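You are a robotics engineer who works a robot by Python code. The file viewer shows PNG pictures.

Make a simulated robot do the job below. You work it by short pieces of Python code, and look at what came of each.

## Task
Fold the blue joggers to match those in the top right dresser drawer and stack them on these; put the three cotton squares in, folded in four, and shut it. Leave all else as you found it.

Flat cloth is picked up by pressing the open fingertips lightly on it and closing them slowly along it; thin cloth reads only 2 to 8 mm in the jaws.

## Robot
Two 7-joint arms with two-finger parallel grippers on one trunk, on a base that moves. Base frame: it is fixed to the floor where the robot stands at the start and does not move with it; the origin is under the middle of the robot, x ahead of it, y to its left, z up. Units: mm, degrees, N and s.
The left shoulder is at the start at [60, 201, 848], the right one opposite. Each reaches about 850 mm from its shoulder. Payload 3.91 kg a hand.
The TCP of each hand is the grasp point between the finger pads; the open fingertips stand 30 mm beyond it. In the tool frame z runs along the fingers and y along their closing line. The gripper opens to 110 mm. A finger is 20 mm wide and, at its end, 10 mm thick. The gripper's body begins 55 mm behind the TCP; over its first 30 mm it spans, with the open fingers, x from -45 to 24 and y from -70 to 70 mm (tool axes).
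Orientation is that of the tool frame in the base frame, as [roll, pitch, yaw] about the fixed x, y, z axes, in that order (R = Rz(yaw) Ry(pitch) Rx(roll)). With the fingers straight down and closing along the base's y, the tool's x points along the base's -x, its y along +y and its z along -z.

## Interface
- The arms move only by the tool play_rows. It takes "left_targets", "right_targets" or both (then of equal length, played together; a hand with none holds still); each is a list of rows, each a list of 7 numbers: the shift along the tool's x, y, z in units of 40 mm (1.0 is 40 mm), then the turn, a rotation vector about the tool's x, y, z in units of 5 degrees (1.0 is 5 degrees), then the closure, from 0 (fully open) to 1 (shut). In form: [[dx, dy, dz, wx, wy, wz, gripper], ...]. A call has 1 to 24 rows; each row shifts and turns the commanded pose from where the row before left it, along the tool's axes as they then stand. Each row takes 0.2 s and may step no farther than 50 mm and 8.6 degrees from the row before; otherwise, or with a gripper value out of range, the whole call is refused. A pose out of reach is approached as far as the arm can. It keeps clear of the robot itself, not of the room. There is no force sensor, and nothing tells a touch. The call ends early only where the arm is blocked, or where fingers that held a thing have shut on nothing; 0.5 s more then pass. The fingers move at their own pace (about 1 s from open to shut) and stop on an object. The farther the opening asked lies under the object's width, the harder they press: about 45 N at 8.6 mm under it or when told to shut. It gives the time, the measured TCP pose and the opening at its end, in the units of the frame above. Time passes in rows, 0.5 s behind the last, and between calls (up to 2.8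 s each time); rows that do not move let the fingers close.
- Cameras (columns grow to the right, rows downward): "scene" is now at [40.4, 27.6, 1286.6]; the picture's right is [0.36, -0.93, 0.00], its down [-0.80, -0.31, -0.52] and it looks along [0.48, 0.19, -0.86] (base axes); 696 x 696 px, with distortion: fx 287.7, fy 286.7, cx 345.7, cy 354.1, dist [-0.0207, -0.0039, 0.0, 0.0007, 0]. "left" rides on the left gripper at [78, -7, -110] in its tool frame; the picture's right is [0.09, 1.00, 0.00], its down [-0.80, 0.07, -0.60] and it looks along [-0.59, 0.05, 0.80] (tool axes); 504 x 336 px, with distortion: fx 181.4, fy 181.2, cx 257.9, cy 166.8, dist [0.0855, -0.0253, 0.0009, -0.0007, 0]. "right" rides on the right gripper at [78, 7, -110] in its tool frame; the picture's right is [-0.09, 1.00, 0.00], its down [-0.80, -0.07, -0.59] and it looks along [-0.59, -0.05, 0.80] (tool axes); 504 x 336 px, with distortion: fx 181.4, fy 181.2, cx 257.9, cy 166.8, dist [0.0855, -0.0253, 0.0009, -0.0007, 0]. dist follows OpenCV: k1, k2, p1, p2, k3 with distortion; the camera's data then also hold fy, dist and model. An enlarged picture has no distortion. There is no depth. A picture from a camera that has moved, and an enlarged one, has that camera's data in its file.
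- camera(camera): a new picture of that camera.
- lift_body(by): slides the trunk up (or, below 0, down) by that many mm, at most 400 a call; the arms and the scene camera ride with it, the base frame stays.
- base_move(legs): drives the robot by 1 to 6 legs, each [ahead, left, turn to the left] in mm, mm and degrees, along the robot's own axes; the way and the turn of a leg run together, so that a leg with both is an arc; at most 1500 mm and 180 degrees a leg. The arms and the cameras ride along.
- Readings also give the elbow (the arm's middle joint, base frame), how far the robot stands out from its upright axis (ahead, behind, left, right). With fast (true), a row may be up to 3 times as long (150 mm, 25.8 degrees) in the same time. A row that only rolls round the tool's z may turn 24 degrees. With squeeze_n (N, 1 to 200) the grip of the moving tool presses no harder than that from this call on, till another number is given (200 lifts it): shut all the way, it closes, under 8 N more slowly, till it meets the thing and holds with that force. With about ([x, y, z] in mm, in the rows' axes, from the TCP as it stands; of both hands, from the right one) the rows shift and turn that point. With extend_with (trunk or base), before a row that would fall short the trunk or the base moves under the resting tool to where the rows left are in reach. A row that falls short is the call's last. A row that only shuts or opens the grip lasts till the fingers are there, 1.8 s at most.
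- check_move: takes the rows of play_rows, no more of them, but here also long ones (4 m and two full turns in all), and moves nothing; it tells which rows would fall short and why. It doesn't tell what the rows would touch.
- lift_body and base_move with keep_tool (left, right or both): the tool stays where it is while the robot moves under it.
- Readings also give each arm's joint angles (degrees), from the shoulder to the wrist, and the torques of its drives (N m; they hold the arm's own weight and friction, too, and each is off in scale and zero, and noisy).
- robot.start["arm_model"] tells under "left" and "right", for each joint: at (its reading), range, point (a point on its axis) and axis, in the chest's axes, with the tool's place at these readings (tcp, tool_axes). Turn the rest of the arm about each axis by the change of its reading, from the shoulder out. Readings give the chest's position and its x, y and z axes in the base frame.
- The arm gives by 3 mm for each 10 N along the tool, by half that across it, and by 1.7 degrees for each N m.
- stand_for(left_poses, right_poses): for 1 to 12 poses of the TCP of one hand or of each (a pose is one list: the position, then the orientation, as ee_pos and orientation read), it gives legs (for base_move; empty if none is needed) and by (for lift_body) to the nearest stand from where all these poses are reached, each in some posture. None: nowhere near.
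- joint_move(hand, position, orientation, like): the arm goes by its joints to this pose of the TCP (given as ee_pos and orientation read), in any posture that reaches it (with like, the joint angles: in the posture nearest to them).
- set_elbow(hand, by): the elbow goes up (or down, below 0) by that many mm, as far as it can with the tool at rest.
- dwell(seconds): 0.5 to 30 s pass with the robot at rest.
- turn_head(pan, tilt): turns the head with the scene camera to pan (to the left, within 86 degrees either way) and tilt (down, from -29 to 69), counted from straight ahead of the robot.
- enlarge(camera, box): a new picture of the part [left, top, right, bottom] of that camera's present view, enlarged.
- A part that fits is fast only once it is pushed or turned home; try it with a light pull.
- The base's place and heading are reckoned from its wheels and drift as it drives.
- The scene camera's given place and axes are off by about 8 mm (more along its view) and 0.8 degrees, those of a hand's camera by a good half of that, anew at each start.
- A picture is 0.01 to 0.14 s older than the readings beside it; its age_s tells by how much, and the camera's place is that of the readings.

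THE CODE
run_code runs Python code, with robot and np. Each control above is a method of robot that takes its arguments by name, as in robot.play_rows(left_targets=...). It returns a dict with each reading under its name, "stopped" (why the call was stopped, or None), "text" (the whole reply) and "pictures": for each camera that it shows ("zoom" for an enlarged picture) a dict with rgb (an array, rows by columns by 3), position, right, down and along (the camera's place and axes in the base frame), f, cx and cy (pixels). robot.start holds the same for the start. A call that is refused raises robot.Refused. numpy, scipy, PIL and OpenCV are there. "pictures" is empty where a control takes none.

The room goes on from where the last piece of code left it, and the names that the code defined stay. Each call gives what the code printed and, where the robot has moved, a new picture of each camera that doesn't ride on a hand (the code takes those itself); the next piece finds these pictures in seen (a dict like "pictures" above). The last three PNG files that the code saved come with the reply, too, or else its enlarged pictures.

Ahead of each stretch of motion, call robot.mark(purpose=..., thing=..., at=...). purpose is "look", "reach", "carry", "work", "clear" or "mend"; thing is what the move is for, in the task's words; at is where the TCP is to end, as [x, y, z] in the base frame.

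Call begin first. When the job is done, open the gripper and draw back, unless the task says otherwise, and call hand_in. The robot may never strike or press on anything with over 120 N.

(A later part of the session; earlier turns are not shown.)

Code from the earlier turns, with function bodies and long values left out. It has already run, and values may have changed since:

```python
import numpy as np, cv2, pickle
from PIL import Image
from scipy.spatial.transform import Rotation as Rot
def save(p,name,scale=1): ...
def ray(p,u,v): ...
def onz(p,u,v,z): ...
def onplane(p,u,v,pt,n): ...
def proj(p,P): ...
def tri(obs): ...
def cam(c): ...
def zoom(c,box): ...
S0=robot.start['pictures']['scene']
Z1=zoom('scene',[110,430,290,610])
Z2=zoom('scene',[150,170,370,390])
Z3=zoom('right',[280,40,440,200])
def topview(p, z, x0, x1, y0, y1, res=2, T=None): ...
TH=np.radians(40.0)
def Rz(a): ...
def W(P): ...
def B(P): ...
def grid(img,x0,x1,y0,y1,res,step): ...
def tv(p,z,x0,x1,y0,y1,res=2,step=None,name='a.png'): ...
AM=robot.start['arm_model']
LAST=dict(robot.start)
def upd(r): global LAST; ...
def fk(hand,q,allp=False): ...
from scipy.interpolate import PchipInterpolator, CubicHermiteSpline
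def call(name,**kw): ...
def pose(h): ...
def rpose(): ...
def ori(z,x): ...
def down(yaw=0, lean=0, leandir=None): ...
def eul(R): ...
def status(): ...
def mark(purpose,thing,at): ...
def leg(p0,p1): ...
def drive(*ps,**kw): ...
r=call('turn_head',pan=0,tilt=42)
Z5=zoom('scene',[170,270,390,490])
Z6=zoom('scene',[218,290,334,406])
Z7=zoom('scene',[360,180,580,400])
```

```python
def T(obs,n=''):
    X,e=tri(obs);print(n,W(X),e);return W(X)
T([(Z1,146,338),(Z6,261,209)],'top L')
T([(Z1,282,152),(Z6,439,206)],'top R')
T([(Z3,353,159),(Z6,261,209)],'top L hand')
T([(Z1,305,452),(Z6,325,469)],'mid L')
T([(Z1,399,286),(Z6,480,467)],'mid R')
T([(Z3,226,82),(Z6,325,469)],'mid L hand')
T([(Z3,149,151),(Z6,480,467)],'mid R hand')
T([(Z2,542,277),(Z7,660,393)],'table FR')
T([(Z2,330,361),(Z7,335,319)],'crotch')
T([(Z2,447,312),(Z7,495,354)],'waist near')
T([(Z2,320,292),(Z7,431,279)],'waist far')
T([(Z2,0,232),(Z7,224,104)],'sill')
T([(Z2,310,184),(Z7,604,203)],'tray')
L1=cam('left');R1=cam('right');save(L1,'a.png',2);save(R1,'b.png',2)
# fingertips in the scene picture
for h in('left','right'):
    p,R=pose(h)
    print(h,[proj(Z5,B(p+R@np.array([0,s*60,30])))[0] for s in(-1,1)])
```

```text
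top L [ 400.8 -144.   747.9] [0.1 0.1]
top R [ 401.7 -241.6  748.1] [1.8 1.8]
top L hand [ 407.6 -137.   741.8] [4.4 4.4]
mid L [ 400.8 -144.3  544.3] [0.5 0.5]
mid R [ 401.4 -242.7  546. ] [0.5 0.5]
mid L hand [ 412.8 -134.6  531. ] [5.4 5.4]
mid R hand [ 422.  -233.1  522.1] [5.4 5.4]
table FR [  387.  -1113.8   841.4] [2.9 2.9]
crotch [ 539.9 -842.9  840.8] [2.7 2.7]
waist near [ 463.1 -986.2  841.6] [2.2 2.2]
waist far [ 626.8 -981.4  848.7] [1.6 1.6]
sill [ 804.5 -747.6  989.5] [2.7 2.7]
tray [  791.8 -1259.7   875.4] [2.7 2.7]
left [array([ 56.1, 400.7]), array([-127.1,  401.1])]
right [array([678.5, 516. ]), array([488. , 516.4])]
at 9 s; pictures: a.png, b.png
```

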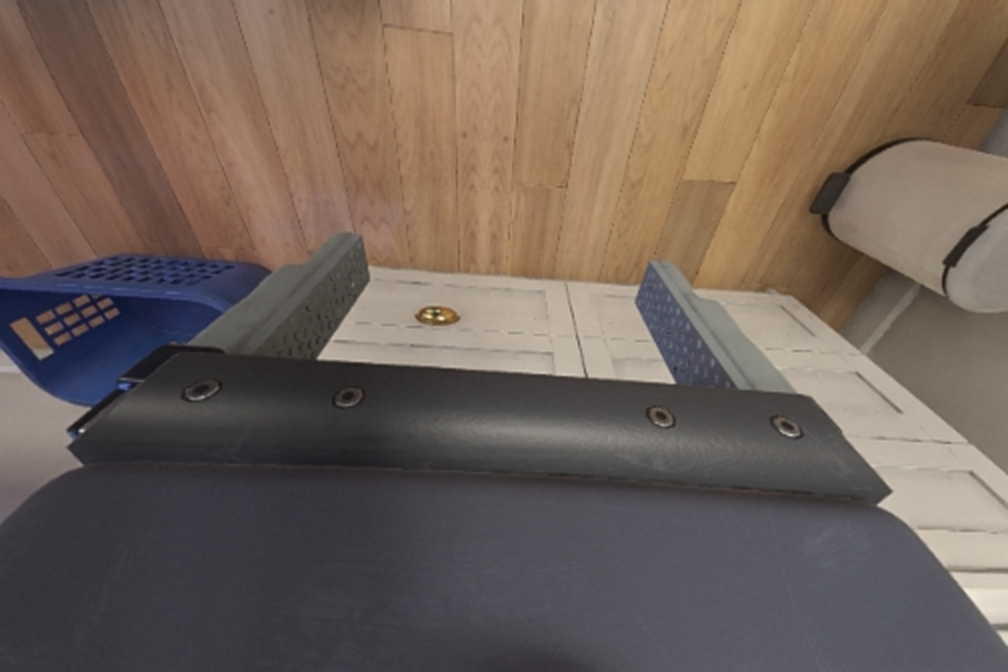

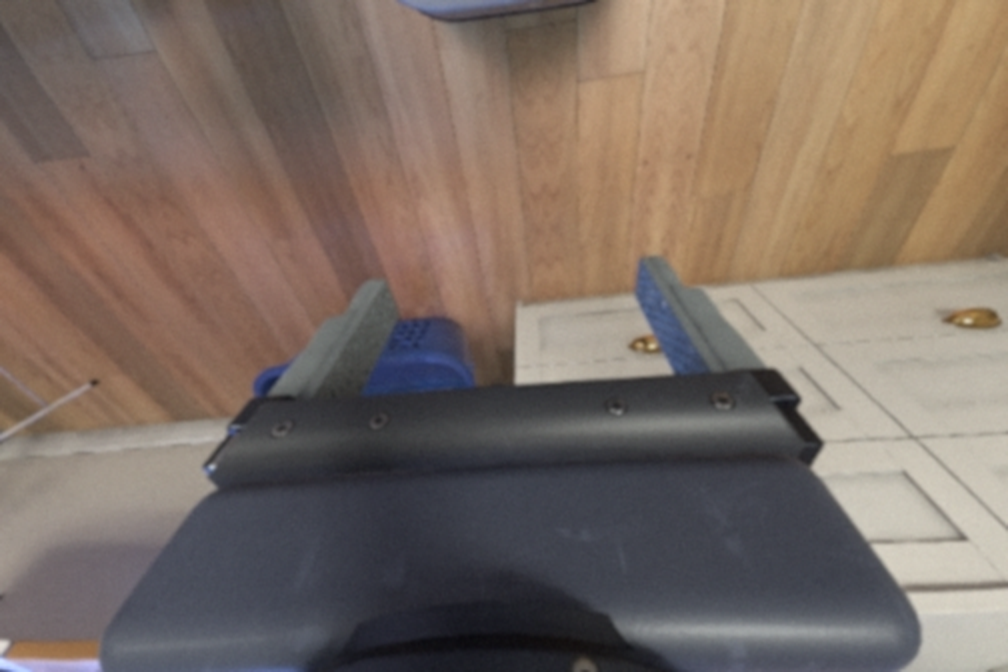

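```python
GRIP={'left':0.0,'right':0.0}
def g_of(mm): return float(np.clip(1-mm/110.,0,1))
def sample(h,keys,n=None,start=None):
    """keys: list of (row index, pos or None, R or None, opening mm or None). returns poses for rows 0..n"""
    p0,R0_=start if start is not None else pose(h)
    ts=[0];Ps=[np.array(p0,float)];Rs=[R0_];Gs=[GRIP[h]]
    for k in keys:
        t,p,R,g=(list(k)+[None]*4)[:4]
        ts.append(t);Ps.append(Ps[-1] if p is None else np.array(p,float));Rs.append(Rs[-1] if R is None else R);Gs.append(Gs[-1] if g is None else g_of(g))
    ts=np.array(ts,float);n=int(n or ts[-1]);tt=np.minimum(np.arange(n+1),ts[-1])
    def itp(Y):
        Y=np.array(Y,float)
        if len(ts)==2:
            s=(Y[1]-Y[0])/(ts[1]-ts[0]);d=np.array([0.45*s,0.3*s])
        else:
            d=PchipInterpolator(ts,Y).derivative()(ts)
            d[0]=0.45*(Y[1]-Y[0])/(ts[1]-ts[0]);d[-1]=0.3*(Y[-1]-Y[-2])/(ts[-1]-ts[-2])
        return CubicHermiteSpline(ts,Y,d)(tt)
    P=itp(Ps)
    ang=np.concatenate([[0],np.cumsum([Rot.from_matrix(Rs[i].T@Rs[i+1]).magnitude()+1e-7 for i in range(len(Rs)-1)])])
    A=np.clip(itp(ang),0,ang[-1]);RR=[]
    for a in A:
        i=min(np.searchsorted(ang,a,side='right')-1,len(Rs)-2);f=(a-ang[i])/(ang[i+1]-ang[i])
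        RR.append(Rs[i]@Rot.from_rotvec(f*Rot.from_matrix(Rs[i].T@Rs[i+1]).as_rotvec()).as_matrix())
    G=np.interp(tt,ts,Gs)
    return P,RR,G
def torows(P,RR,G):
    rows=[]
    for i in range(1,len(P)):
        d=RR[i-1].T@(P[i]-P[i-1])/40.;w=np.degrees(Rot.from_matrix(RR[i-1].T@RR[i]).as_rotvec())/5.
        rows.append([float(x) for x in d]+[float(x) for x in w]+[float(np.clip(G[i],0,1))])
    return rows
def build(left=None,right=None):
    n=int(max(k[-1][0] for k in(left,right) if k));out={}
    for h,k in(('left',left),('right',right)):
        if k: out[h]=torows(*sample(h,k,n))
    return out,n
def maxstep(out):
    return {h:(round(max(np.linalg.norm(r[:3]) for r in rows)*40,1),round(max(np.linalg.norm(r[3:6]) for r in rows)*5,1)) for h,rows in out.items()}
def move(left=None,right=None,quiet=False,**kw):
    out,n=build(left,right);ms=maxstep(out)
    lim=(150,25.8) if kw.get('fast') else (50,8.6)
    assert all(a<=lim[0] and b<=lim[1] for a,b in ms.values()),ms
    nc=int(np.ceil(n/24));ed=np.linspace(0,n,nc+1).round().astype(int)
    for a,b in zip(ed[:-1],ed[1:]):
        r=call('play_rows',**{h+'_targets':rows[a:b] for h,rows in out.items()},**kw)
        for h,rows in out.items(): GRIP[h]=rows[b-1][6]
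        if r.get('stopped'): break
    if not quiet: status()
    return r
def check(left=None,right=None):
    out,n=build(left,right);print(maxstep(out))
    r=robot.check_move(**{h+'_targets':rows for h,rows in out.items()});print(r['text']);return r
def chk(h,poses):
    p0,R0_=pose(h);P=[p0]+[np.array(p,float) for p,_ in poses];RR=[R0_]+[R for _,R in poses]
    r=robot.check_move(**{h+'_targets':torows(P,RR,[GRIP[h]]*len(P))});print(r['text']);return r
def hor(tilt,side=1):
    t=np.radians(tilt);return ori([np.cos(t),0,np.sin(t)],[0,side,0])
for side in(1,-1):
  for tilt in(0,10,20):
    print('side',side,'tilt',tilt)
    chk('left',[([250,-190,750],hor(tilt,side)),([365,-190,750],hor(tilt,side)),([200,-190,750],hor(tilt,side)),([120,-190,750],hor(tilt,side)),([40,-190,750],hor(tilt,side))])
```

```text
side 1 tilt 0
every row is in reach
side 1 tilt 10
every row is in reach
side 1 tilt 20
left hand would fall short: row 5 (row 5: the arm would meet the other arm; short by 46.0 mm and 0.0 degrees; another posture of the arm reaches the last pose; with extend_with the robot looks for a place from which the rows are in reach)
side -1 tilt 0
every row is in reach
side -1 tilt 10
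every row is in reach
side -1 tilt 20
every row is in reach
at 9 s; pictures: scene
```

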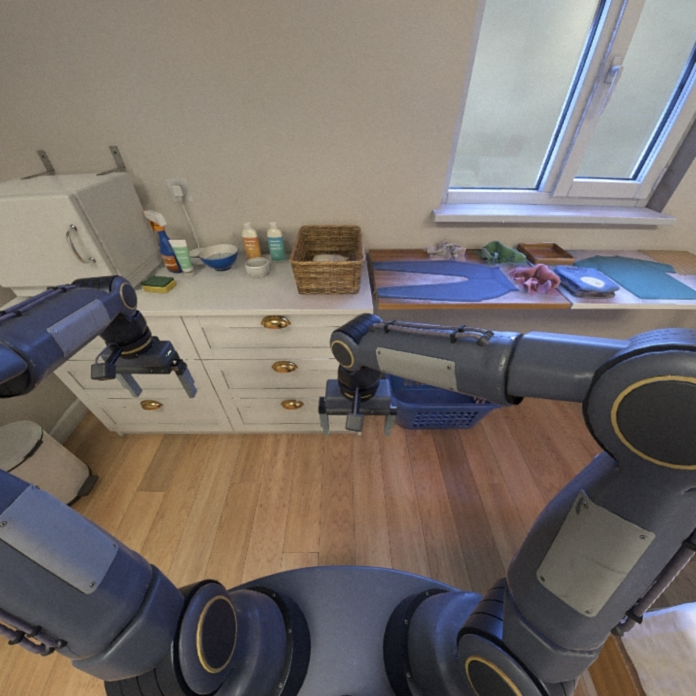

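```python
Rh=hor(15,-1)
mark('reach','top right dresser drawer pull',[255,-188,725])
r=move(left=[(22,[255,-188,725],Rh,44)])
LA=cam('left');save(LA,'a.png',2)
ZA=zoom('left',[170,60,350,180]);save(ZA,'b.png',2)
```

```text
t 14.1 robot [-429.1 -429.7    0.3] trunk [-292.0, 298.0] out [720.0, 290.0, 500.0, 300.0]
  left [ 253.9 -188.4  726. ] z [0.97, -0.0, 0.26] x [-0.0, -1.0, -0.0] open 43.9 q [37.1, 74.1, 35.8, 89.9, 143.4, 68.9, -128.2] elb [-112.8   -8.5  868. ]
  right [ -53.4 -442.2  846.1] z [-0.0, -0.0, -1.0] x [-1.0, -0.01, 0.0] open 110.0 q [-35.1, 24.7, 3.4, 100.2, -18.3, 69.1, 47.0] elb [-252.  -656.6 1164. ]
at 14 s; pictures: scene, a.png, b.png
```

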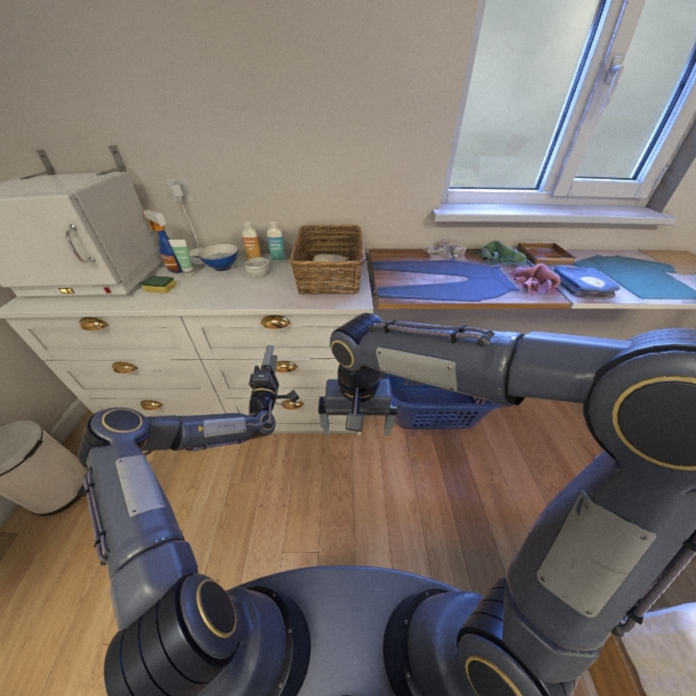

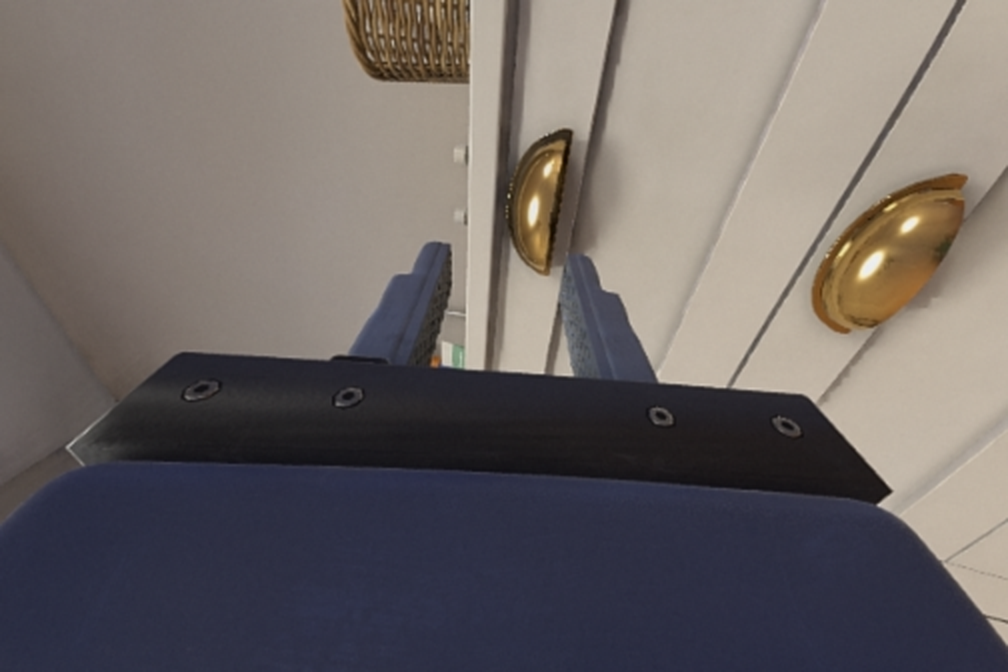

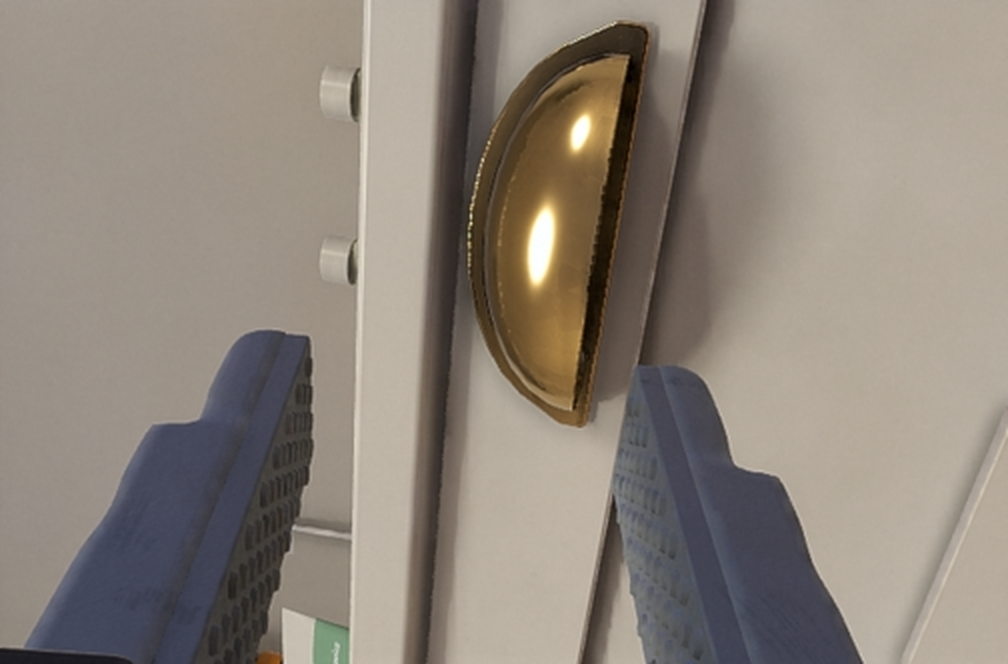

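```python
def overlay(p,pts,name,scale=2,lines=None,col=(255,0,0)):
    im=cv2.resize(p['rgb'],None,fx=scale,fy=scale,interpolation=cv2.INTER_CUBIC)
    if len(pts):
      for uv in proj(p,B(np.array(pts))):
        cv2.circle(im,tuple(int(round((c+.5)*scale-.5)) for c in uv),3,col,-1)
    for L in (lines or []):
        uv=(proj(p,B(np.array(L)))+.5)*scale-.5
        cv2.polylines(im,[uv.round().astype(np.int32)],False,(0,255,0),1,cv2.LINE_AA)
    Image.fromarray(im).save(name)
def tips(h):
    p,R=pose(h);o=LAST[h+'_opening']/2
    return [p+R@np.array([x,s*o,30]) for s in(-1,1) for x in(-10,10)]
def px(u,v,s): return ((u+.5)/s-.5,(v+.5)/s-.5)
overlay(ZA,tips('left'),'a.png')
T([(ZA,*px(648,27,2)),(Z6,439,208)],'top R')
T([(ZA,*px(586,427,2)),(Z6,261,209)],'top L')
T([(ZA,*px(586,427,2)),(Z3,353,159)],'top L hands')
T([(LA,*px(966,176,2)),(Z3,149,151)],'mid R hands')
T([(LA,*px(966,176,2)),(Z6,480,467)],'mid R')
T([(LA,*px(843,333,2)),(Z3,226,82)],'mid L hands')
T([(LA,*px(843,333,2)),(Z6,325,469)],'mid L')
Z8=zoom('scene',[218,300,334,416]);overlay(Z8,tips('left'),'b.png',1)
```

```text
top R [ 420.5 -235.7  734.8] [2.5 2.5]
top L [ 415.9 -134.5  735.1] [3.9 3.9]
top L hands [ 412.6 -131.2  734.3] [0.6 0.6]
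mid R hands [ 419.5 -230.3  522. ] [1.8 1.8]
mid R [ 442.8 -231.2  506.2] [2.2 2.2]
mid L hands [ 413.2 -129.5  526.7] [0.8 0.8]
mid L [ 407.8 -137.8  533.8] [4.5 4.5]
at 14 s; pictures: a.png, b.png
```

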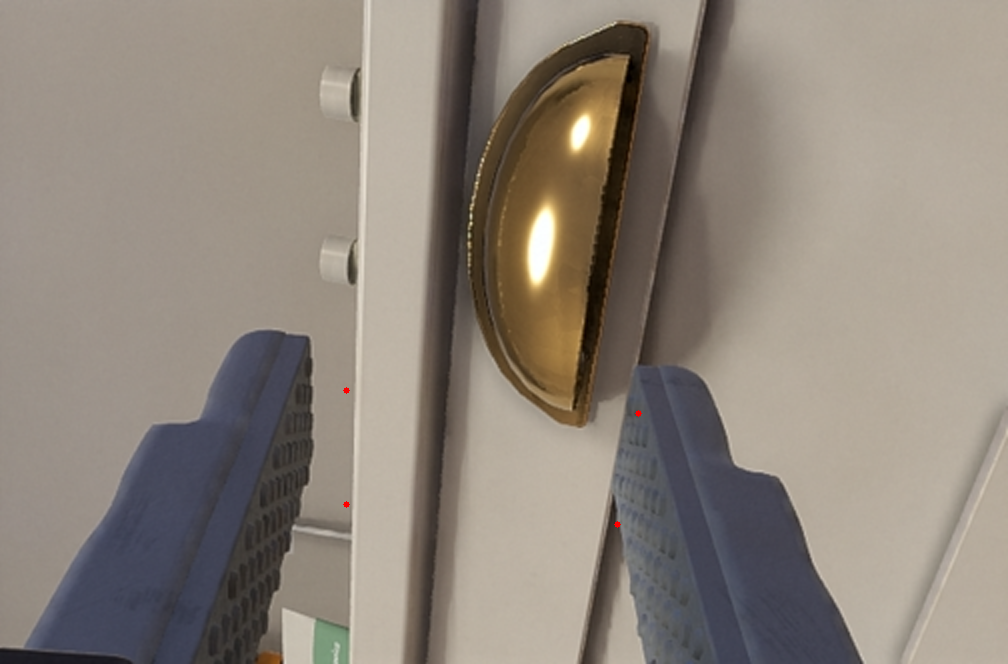

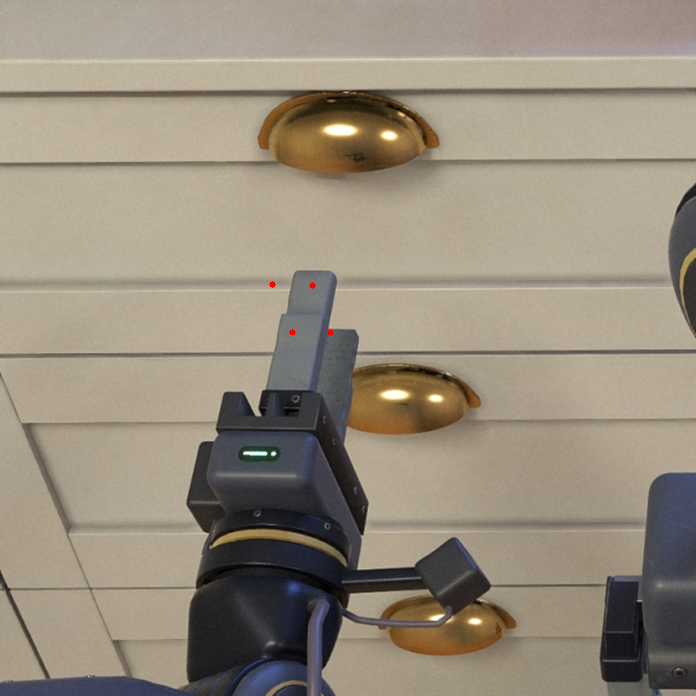

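```python
ZR=zoom('right',[150,100,390,260]);overlay(ZR,tips('right'),'a.png',2)
print({k:v for k,v in ZA.items() if k!='rgb'})
def totool(p,h,st=None):
    P,R=pose(h) if st is None else st
    return R.T@(W(p['position'])-P),np.array([R.T@W(p[k]) for k in('right','down','along')])
np.set_printoptions(precision=3)
print(totool(LA,'left'),totool(ZR,'right'))
np.set_printoptions(precision=1)
o,A=totool(LA,'left')
q=dict(L1);q['position']=o;q['right'],q['down'],q['along']=A
im=cv2.resize(L1['rgb'],None,fx=4,fy=4,interpolation=cv2.INTER_CUBIC)
for uv in proj(q,[[x,s*55,30] for s in(-1,1) for x in(-10,10)]): cv2.circle(im,tuple(int((c+.5)*4-.5) for c in uv),3,(255,0,0),-1)
Image.fromarray(im[400:900,500:1560]).save('b.png')
im=cv2.resize(LA['rgb'],None,fx=4,fy=4,interpolation=cv2.INTER_CUBIC)
for uv in proj(q,[[x,s*22,30] for s in(-1,1) for x in(-10,10)]): cv2.circle(im,tuple(int((c+.5)*4-.5) for c in uv),3,(255,0,0),-1)
Image.fromarray(im[400:900,500:1560]).save('c.png')
```

```text
{'position': array([ 283.2, -110.1,  703.4]), 'right': array([ 0.2,  0.1, -1. ]), 'down': array([-0.9,  0.3, -0.2]), 'along': array([0.2, 1. , 0.2]), 'f': 511.7, 'cx': 246.0, 'cy': 294.5, 'age_s': 0.045}
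(array([  78.447,   -6.058, -109.594]), array([[ 0.086,  0.996, -0.   ],
       [-0.8  ,  0.069, -0.597],
       [-0.594,  0.052,  0.803]])) (array([  78.017,    7.182, -109.841]), array([[-0.085,  0.996,  0.   ],
       [-0.802, -0.069, -0.594],
       [-0.592, -0.051,  0.805]]))
at 14 s; pictures: a.png, b.png, c.png
```

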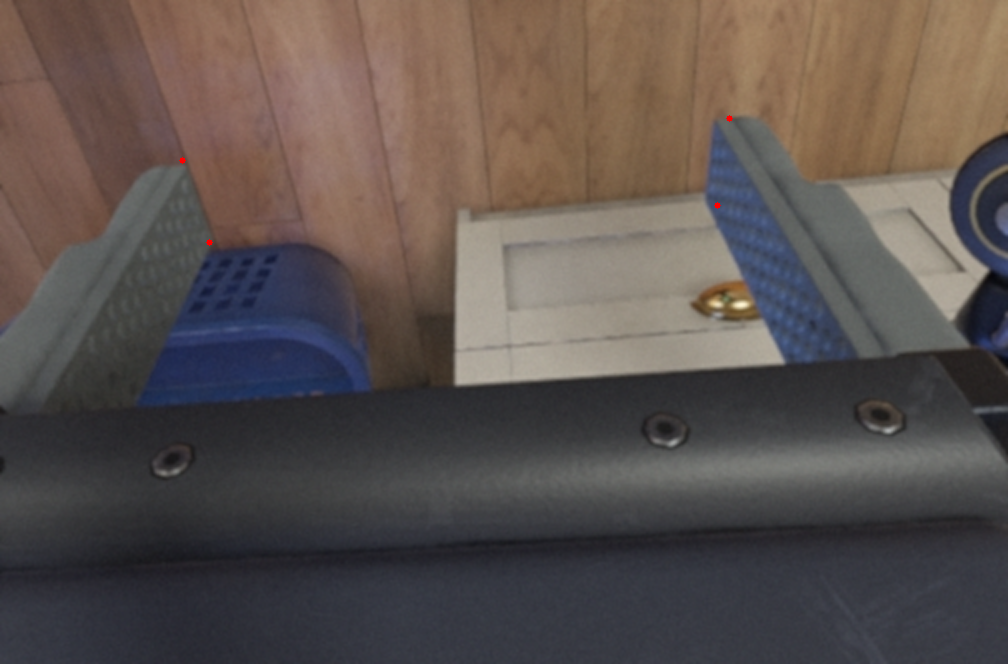

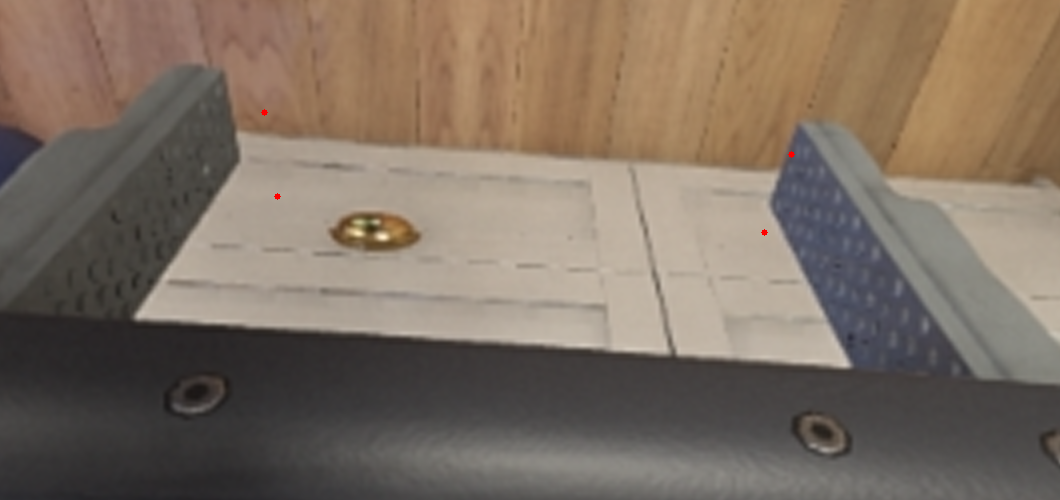

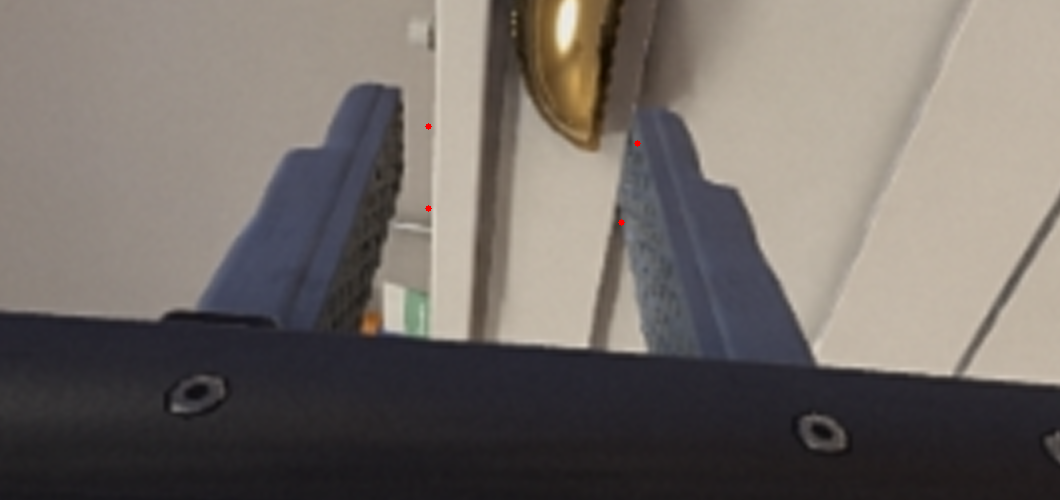

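```python
from scipy.optimize import least_squares
def corr(p,d,stand=None):
    q=dict(p);A=np.stack([p['right'],p['down'],p['along']],1).astype(float)
    U,_,Vt=np.linalg.svd(A);A=U@Vt
    pos=np.array(p['position'],float)+A@d[:3];A=A@Rot.from_rotvec(np.radians(d[3:6])).as_matrix()
    if stand is not None:
        Rr=Rz(np.radians(stand[2]));pos=Rr@pos+np.array([stand[0],stand[1],0]);A=Rr@A
    q['position']=pos;q['right'],q['down'],q['along']=A.T;return q
def toolcam(p,h):
    q=dict(p);s=1 if h=='left' else -1
    o,A=TC[h];q['position']=o;q['right'],q['down'],q['along']=A;return q
TC={'left':totool(LA,'left'),'right':totool(ZR,'right')}
# tool-frame observations: (hand, picture, half opening, side, x, u, v)
def c4(u,v): return px(u+500,v+400,4)
FO=[('left',L1,55,-1,10,*c4(222,69)),('left',L1,55,-1,-10,*c4(240,160)),('left',L1,55,1,10,*c4(802,124)),('left',L1,55,1,-10,*c4(771,204)),
    ('left',ZA,22,-1,10,*px(309,337,2)),('left',ZA,22,1,10,*px(637,366,2)),('left',LA,22,-1,-10,*c4(403,178)),('left',LA,22,1,-10,*c4(618,195)),
    ('right',ZR,55,-1,10,*px(186,166,2)),('right',ZR,55,-1,-10,*px(211,246,2)),('right',ZR,55,1,10,*px(715,120,2)),('right',ZR,55,1,-10,*px(706,202,2))]
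SC=[('left',L1,-1,0,*c4(197,395)),('left',L1,1,0,*c4(821,433)),('left',L1,-1,1,*px(201,391,2)),('left',L1,1,1,*px(787,427,2)),
    ('right',ZR,-1,0,*px(173,460,2)),('right',ZR,1,0,*px(666,430,2)),('right',ZR,1,1,*px(880,416,2)),('right',R1,-1,1,*px(282,429,2))]
pL,RL=pose('left');pR,RR_=pose('right')
# known points seen by the scene camera
KN=[(Z8,pL+RL@np.array([-10,-32,30]),294,271),(Z8,pL+RL@np.array([10,-32,30]),336,272),(Z8,pL+RL@np.array([10,22,30]),357,330),
    (Z5,np.array([7.6,-38-60,851.8]),76,399),(Z5,pR+RR_@np.array([0,60,30]),495,517),(Z5,pR+RR_@np.array([0,-60,30]),687,517)]
PT={'tL':[('scene',0,Z1,146,338),('scene',1,Z6,261,209),('right',0,Z3,353,159),('left',1,ZA,*px(586,427,2))],
    'tR':[('scene',0,Z1,282,152),('scene',1,Z6,439,207),('left',1,ZA,*px(648,27,2))],
    'mL':[('scene',0,Z1,305,452),('scene',1,Z6,325,469),('right',0,Z3,226,82),('left',1,LA,*px(843,333,2))],
    'mR':[('scene',0,Z1,399,286),('scene',1,Z6,480,467),('right',0,Z3,149,151),('left',1,LA,*px(966,176,2))],
    'bL':[('scene',0,Z1,419,532),('scene',1,Z5,355,425),('right',0,Z3,170,48),('left',1,L1,*c4(421,236))],
    'bR':[('scene',0,Z1,486,389),('scene',1,Z5,426,424),('right',0,Z3,120,98),('left',1,L1,*c4(329,233)),('right',1,ZR,*px(690,303,2))],
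    'tabFR':[('scene',0,Z2,542,277),('scene',1,Z7,660,393)],'crotch':[('scene',0,Z2,330,361),('scene',1,Z7,335,319)],'wn':[('scene',0,Z2,447,312),('scene',1,Z7,495,354)]}
CI={'scene':0,'left':6,'right':12}
def fit(nst=2):
    names=list(PT);X0=[tri([(o[2],o[3],o[4]) for o in PT[n]])[0] for n in names]
    k=18+5;ks=k+3*(nst-1)
    x0=np.concatenate([np.zeros(18),[0,24,-50,30,55],np.zeros(3*(nst-1)),np.ravel(X0)])
    def res(x):
        r=[];D={c:x[i:i+6] for c,i in CI.items()}
        st=[x[k+3*i:k+3*i+3] for i in range(nst-1)];st.insert(1,None)
        r+=list(D['scene']/[5,5,10,.6,.6,.6])+list(D['left']/[4,4,8,.4,.4,.4])+list(D['right']/[4,4,8,.4,.4,.4])+[x[18]/0.7]
        for s in st:
            if s is not None: r+=list(s/[10,10,.8])
        def e(q,P,u,v,sd): return list((proj(q,P)[0]-[u,v])/q['f']/sd)
        for h,p,o,s,xx,u,v in FO: r+=e(corr(toolcam(p,h),D[h]),[xx,s*(o+x[18]),30],u,v,0.004)
        for h,p,s,j,u,v in SC: r+=e(corr(toolcam(p,h),D[h]),[x[19],s*x[21+j],x[20]],u,v,0.003)
        for p,P,u,v in KN: r+=e(corr(p,D['scene']),B(P),u,v,0.002)
        for i,n in enumerate(names):
            for c,s,p,u,v in PT[n]: r+=e(corr(p,D[c],st[s]),x[ks+3*i:ks+3*i+3],u,v,0.002 if c=='scene' else 0.004)
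        return np.array(r)
    s=least_squares(res,x0,loss='soft_l1');x=s.x
    np.set_printoptions(precision=2)
    for c,i in CI.items(): print(c,x[i:i+6])
    print('finger',x[18:k],'stands',x[k:ks],'rms',np.sqrt(np.mean(s.fun**2)),'max',np.abs(s.fun).max(),np.abs(s.fun).argmax())
    np.set_printoptions(precision=1)
    for i,n in enumerate(names): print(n,W(x[ks+3*i:ks+3*i+3]))
    return {c:x[i:i+6] for c,i in CI.items()}
CAL=fit()
```

```text
scene [  1.63  -5.62 -13.    -0.26  -0.73  -0.52]
left [ 1.99  4.72 12.59 -0.06  0.33 -0.26]
right [ 3.56 -1.23 -5.46 -0.56 -0.94  0.44]
finger [  0.35  21.9  -61.14  25.51  46.58] stands [-1.16  4.44  0.88] rms 0.7038670271807473 max 2.634606996408596 75
tL [ 421.1 -120.3  732.7]
tR [ 424.5 -222.9  733.1]
mL [ 419.6 -121.   525.1]
mR [ 424.7 -222.9  522.4]
bL [ 421.3 -120.8  283.5]
bR [ 426.3 -223.4  282.8]
tabFR [  443.4 -1151.    818.8]
crotch [ 593.2 -854.4  822.5]
wn [  518.1 -1010.    821.3]
at 14 s; pictures: none, as the robot has not moved
```

```python
def cam(c):
    p=robot.camera(camera=c)['pictures'][c];q=corr(p,CAL[c]);q['raw']=p;return q
def zoom(c,box):
    p=robot.enlarge(camera=c,box=[int(b) for b in box])['pictures']['zoom'];q=corr(p,CAL[c]);q['raw']=p;return q
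mark('reach','top right dresser drawer pull',[340,-172,734])
r=move(left=[(6,[340,-172,734],Rh,44)])
LB=cam('left');save(LB,'a.png',2)
ZB=zoom('left',[150,10,390,190]);save(ZB,'b.png',2)
Z9=zoom('scene',[218,280,334,396]);overlay(Z9,tips('left'),'c.png',1)
```

```text
t 15.8 robot [-429.1 -429.7    0.3] trunk [-292.0, 298.0] out [810.0, 290.0, 460.0, 300.0]
  left [ 339.9 -172.4  734.3] z [0.97, 0.0, 0.26] x [0.0, -1.0, 0.0] open 43.9 q [30.6, 78.2, 36.6, 68.2, 142.2, 55.8, -120.5] elb [-87.2 -41.7 852. ]
  right [ -53.5 -442.3  846.1] z [-0.0, -0.0, -1.0] x [-1.0, -0.01, 0.0] open 110.0 q [-35.1, 24.5, 3.5, 99.9, -18.2, 69.6, 47.0] elb [-252.7 -657.4 1162. ]
at 16 s; pictures: scene, a.png, b.png, c.png
```

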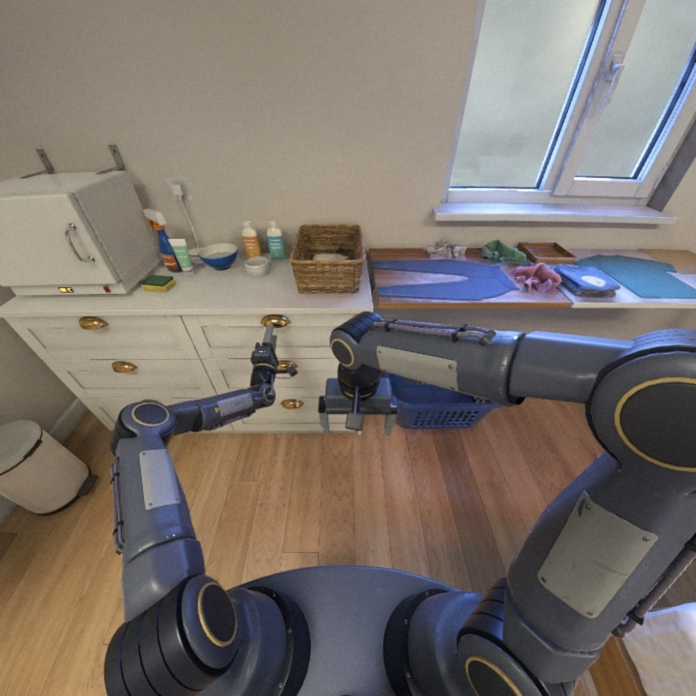

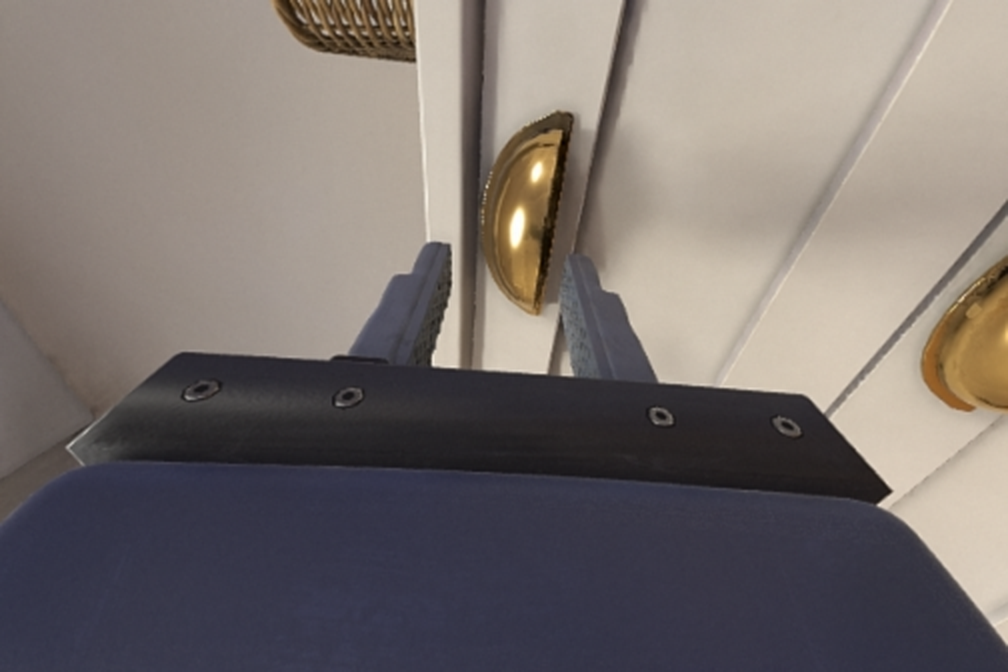

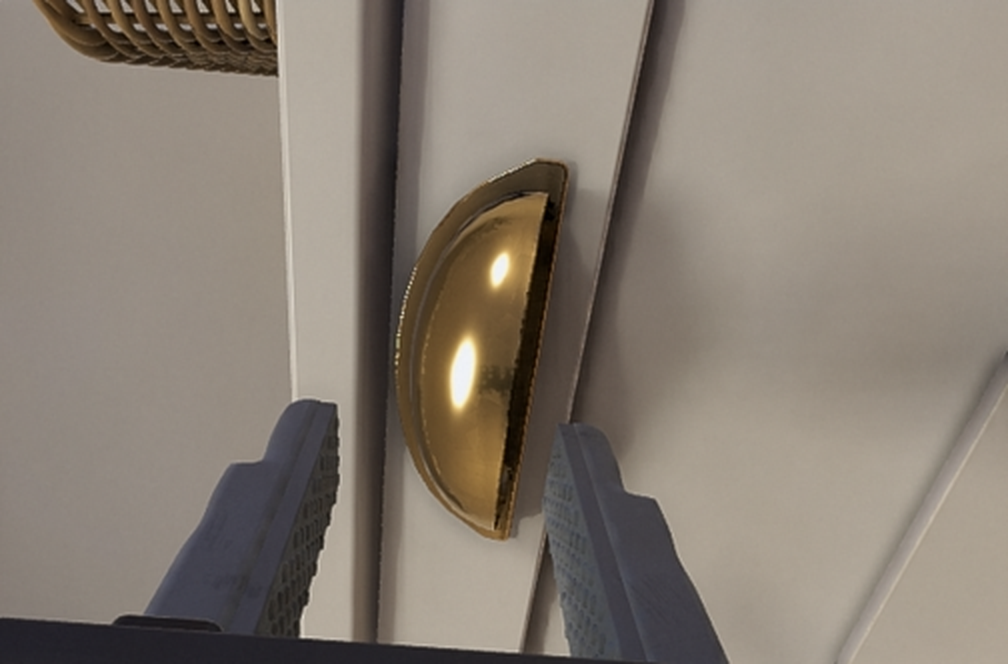

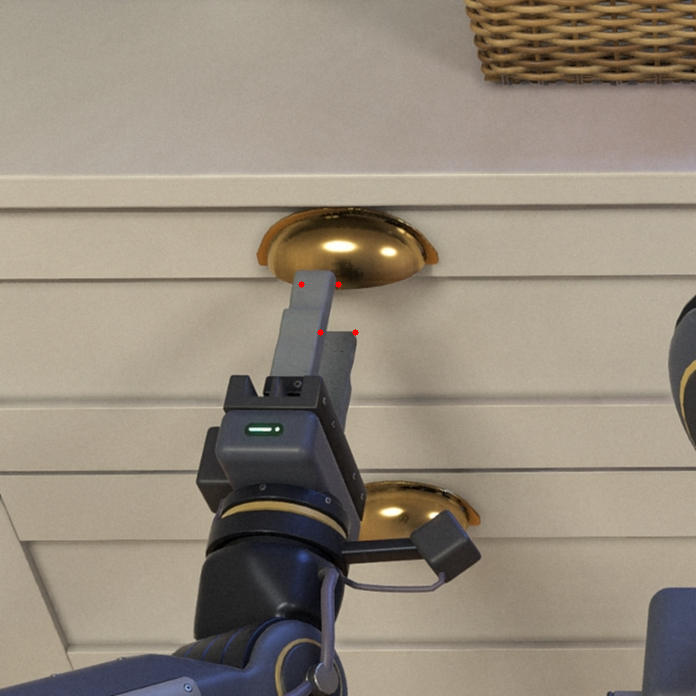

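```python
ZAc=corr(ZA,CAL['left'])
a=T([(ZAc,*px(649,26,2)),(ZB,*px(567,164,2))],'flange R')
b=T([(ZAc,*px(586,426,2)),(ZB,*px(509,540,2))],'flange L')
T([(ZAc,*px(628,57,2)),(ZB,*px(548,195,2))],'dome R')
T([(ZAc,*px(649,26,2)),(ZB,*px(567,164,2)),(Z9,439,262)],'flange R 3')
T([(ZAc,*px(586,426,2)),(ZB,*px(509,540,2)),(Z9,258,264)],'flange L 3')
def onX(p,u,v,X): return W(onplane(p,u,v,B([X,0,0]),B([1,0,0])))
def onY(p,u,v,Y): return W(onplane(p,u,v,B([0,Y,0]),B([0,1,0])))
def onZ(p,u,v,z): return W(onz(p,u,v,z))
Xf=422
for n,uv in [('flange top',(396,365)),('dome top',(411,380)),('drawer top',(397,200)),('rail bottom',(610,200))]: print(n,onX(ZB,*px(*uv,2),Xf))
print('lip front',onZ(Z9,350,289,734))
# top board edges: intersect planes of two cameras
def lineYZ(p1,uv1,p2,uv2):
    o1,o2=W(p1['position'])[[0,2]],W(p2['position'])[[0,2]];d1,d2=W(ray(p1,*uv1))[[0,2]],W(ray(p2,*uv2))[[0,2]]
    t=np.linalg.solve(np.stack([d1,-d2],1),o2-o1);return o1+t[0]*d1
print('board top edge',lineYZ(ZB,px(289,330,2),Z9,(345,176)),'board bottom edge',lineYZ(ZB,px(359,330,2),Z9,(345,206)))
print('lip',lineYZ(ZB,px(517,380,2),Z9,(350,289)),'rail bottom',lineYZ(ZB,px(583,350,2),Z9,(230,279)))
```

```text
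flange R [ 431.2 -222.1  733.6] [0.1 0.1]
flange L [ 423.1 -119.9  732.1] [0.2 0.2]
dome R [ 434.5 -214.6  737.7] [0.2 0.2]
flange R 3 [ 425.2 -222.8  732.9] [0.1 0.2 0.1]
flange L 3 [ 423.2 -119.3  732. ] [0.6 0.5 1. ]
flange top [ 422.  -169.4  771.1]
dome top [ 422.  -165.9  766.5]
drawer top [ 422.  -210.5  772.6]
rail bottom [ 422.  -217.1  721.6]
lip front [ 397.2 -177.2  734. ]
board top edge [413.4 799. ] board bottom edge [413.8 779. ]
lip [398.1 733.3] rail bottom [422.6 720.9]
at 16 s; pictures: none, as the robot has not moved
```

```python
S4=cam('scene')
ZE=zoom('scene',[0,200,380,400]);save(ZE,'a.png',1.5)
print(onZ(Z9,5,176,799),onZ(Z9,690,173,799))
mark('reach','top right dresser drawer pull',[386,-171,743])
r=move(left=[(3,[362,-171,736.5],Rh,38),(7,[385,-171,742.7],Rh,38)],quiet=True)
r=move(left=[(4,[386.5,-171,743.2],Rh,0),(6,None,None,0)])
ZC=zoom('left',[150,40,390,220]);save(ZC,'b.png',2)
Z10=zoom('scene',[218,270,334,386]);save(Z10,'c.png')
```

```text
[409.9   3.9 799. ] [ 419.8 -370.2  799. ]
t 19.5 robot [-429.1 -429.7    0.3] trunk [-292.0, 298.0] out [850.0, 290.0, 430.0, 300.0]
  left [ 385.  -170.2  746.3] z [0.96, 0.0, 0.27] x [0.01, -1.0, -0.01] open 31.7 q [25.4, 81.9, 36.2, 53.5, 140.2, 48.7, -115.4] elb [-68.9 -72.7 841. ]
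  right [ -53.7 -442.2  846.2] z [-0.0, -0.0, -1.0] x [-1.0, -0.01, 0.0] open 110.0 q [-35.1, 24.7, 3.5, 99.8, -18.2, 69.6, 46.9] elb [-252.7 -657.4 1161. ]
at 20 s; pictures: scene, a.png, b.png, c.png
```

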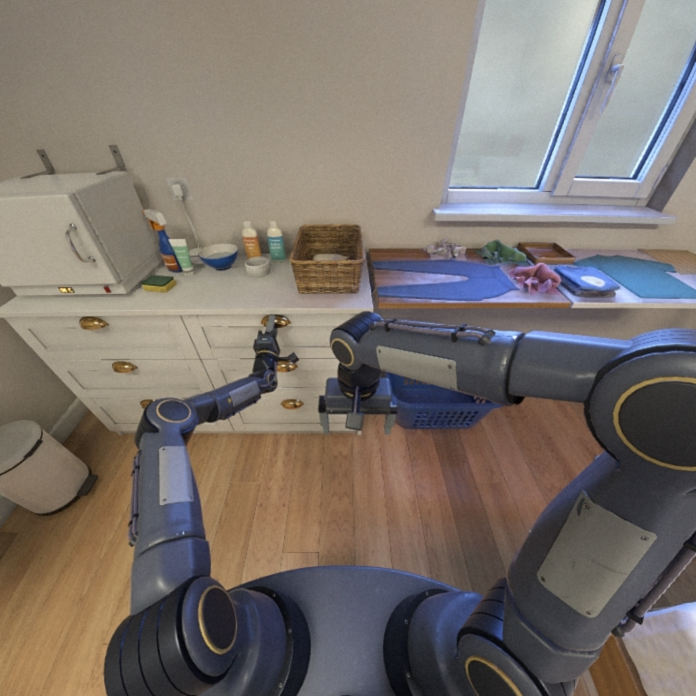

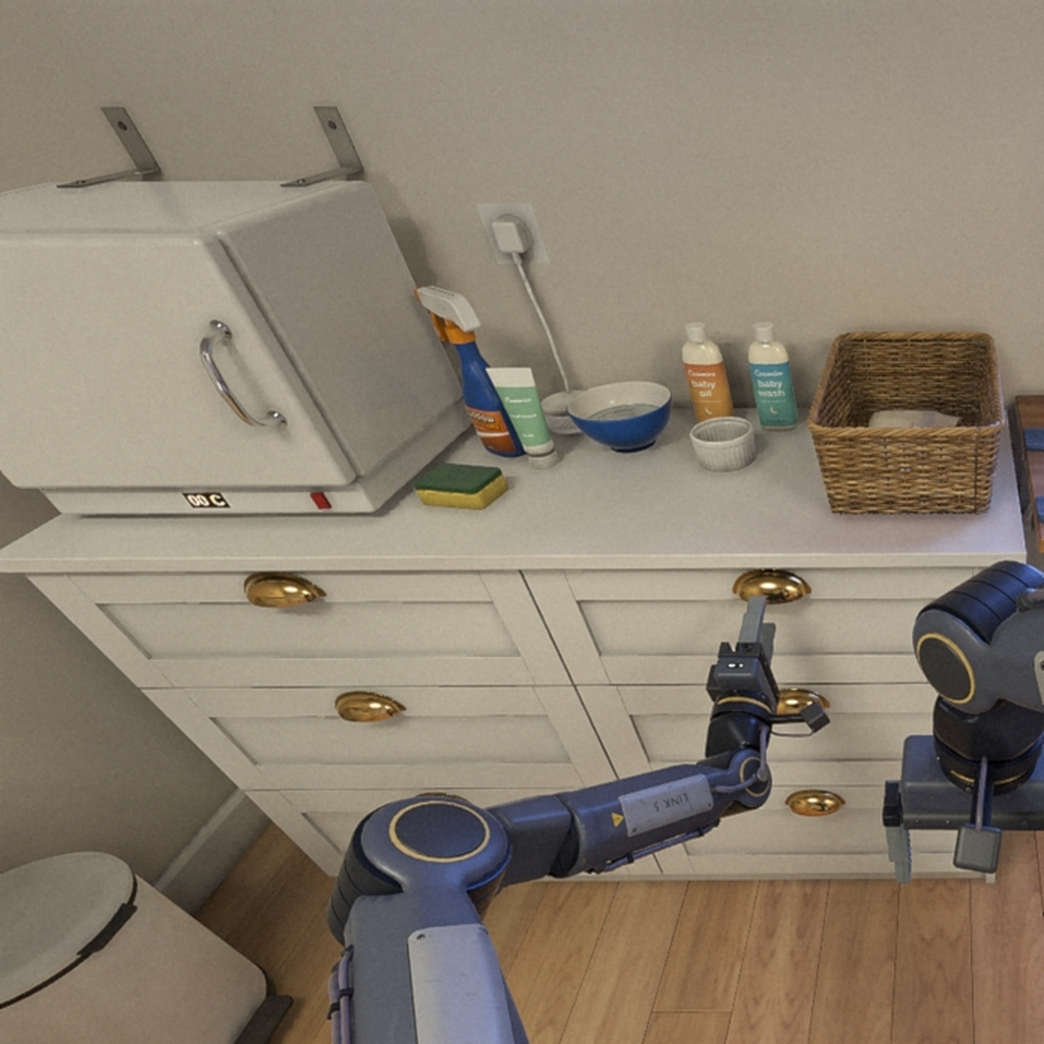

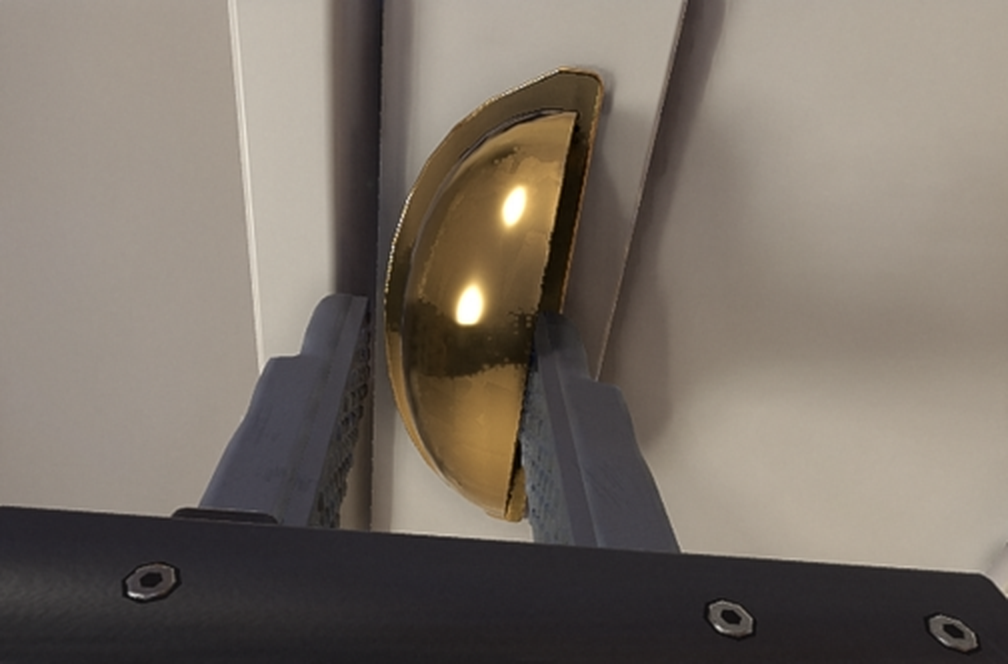

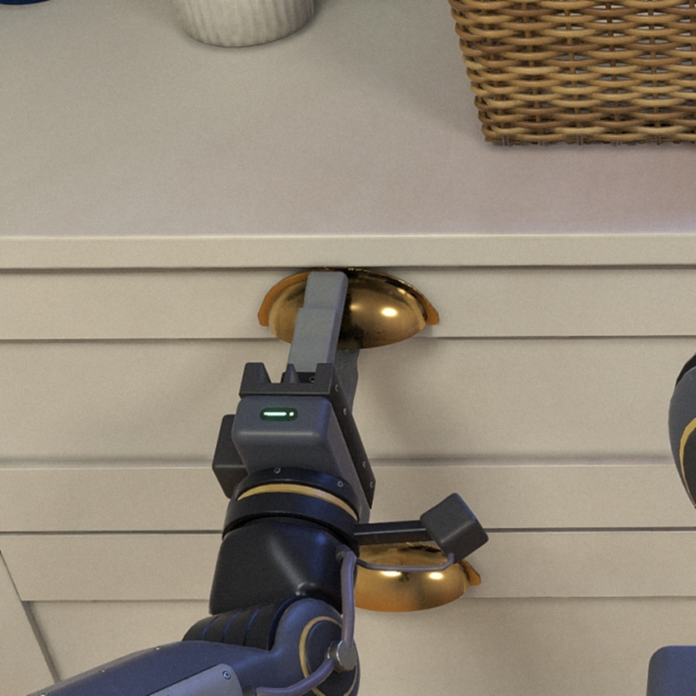

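```python
nD=np.array([np.cos(np.radians(1.4)),np.sin(np.radians(1.4)),0])
p,R=pose('left');PH0=p.copy()
mark('work','top right dresser drawer',p-260*nD)
r=move(left=[(3,p-15*nD+[0,0,1.5]),(16,p-260*nD+[0,0,1.5])])
ZD=zoom('scene',[130,250,400,450]);save(ZD,'a.png',1.5)
```

```text
t 23.1 robot [-429.1 -429.7    0.3] trunk [-292.0, 298.0] out [590.0, 290.0, 550.0, 300.0]
  left [ 127.4 -176.5  746.4] z [0.96, 0.01, 0.27] x [0.01, -1.0, -0.0] open 31.7 q [48.3, 66.7, 34.9, 116.9, 139.7, 83.8, -135.0] elb [-165.9   38.7  895. ]
  right [ -53.5 -442.1  846.1] z [-0.0, -0.0, -1.0] x [-1.0, -0.01, 0.0] open 110.0 q [-35.0, 24.8, 3.4, 100.3, -18.3, 68.9, 47.0] elb [-252.  -656.6 1165. ]
at 23 s; pictures: scene, a.png
```

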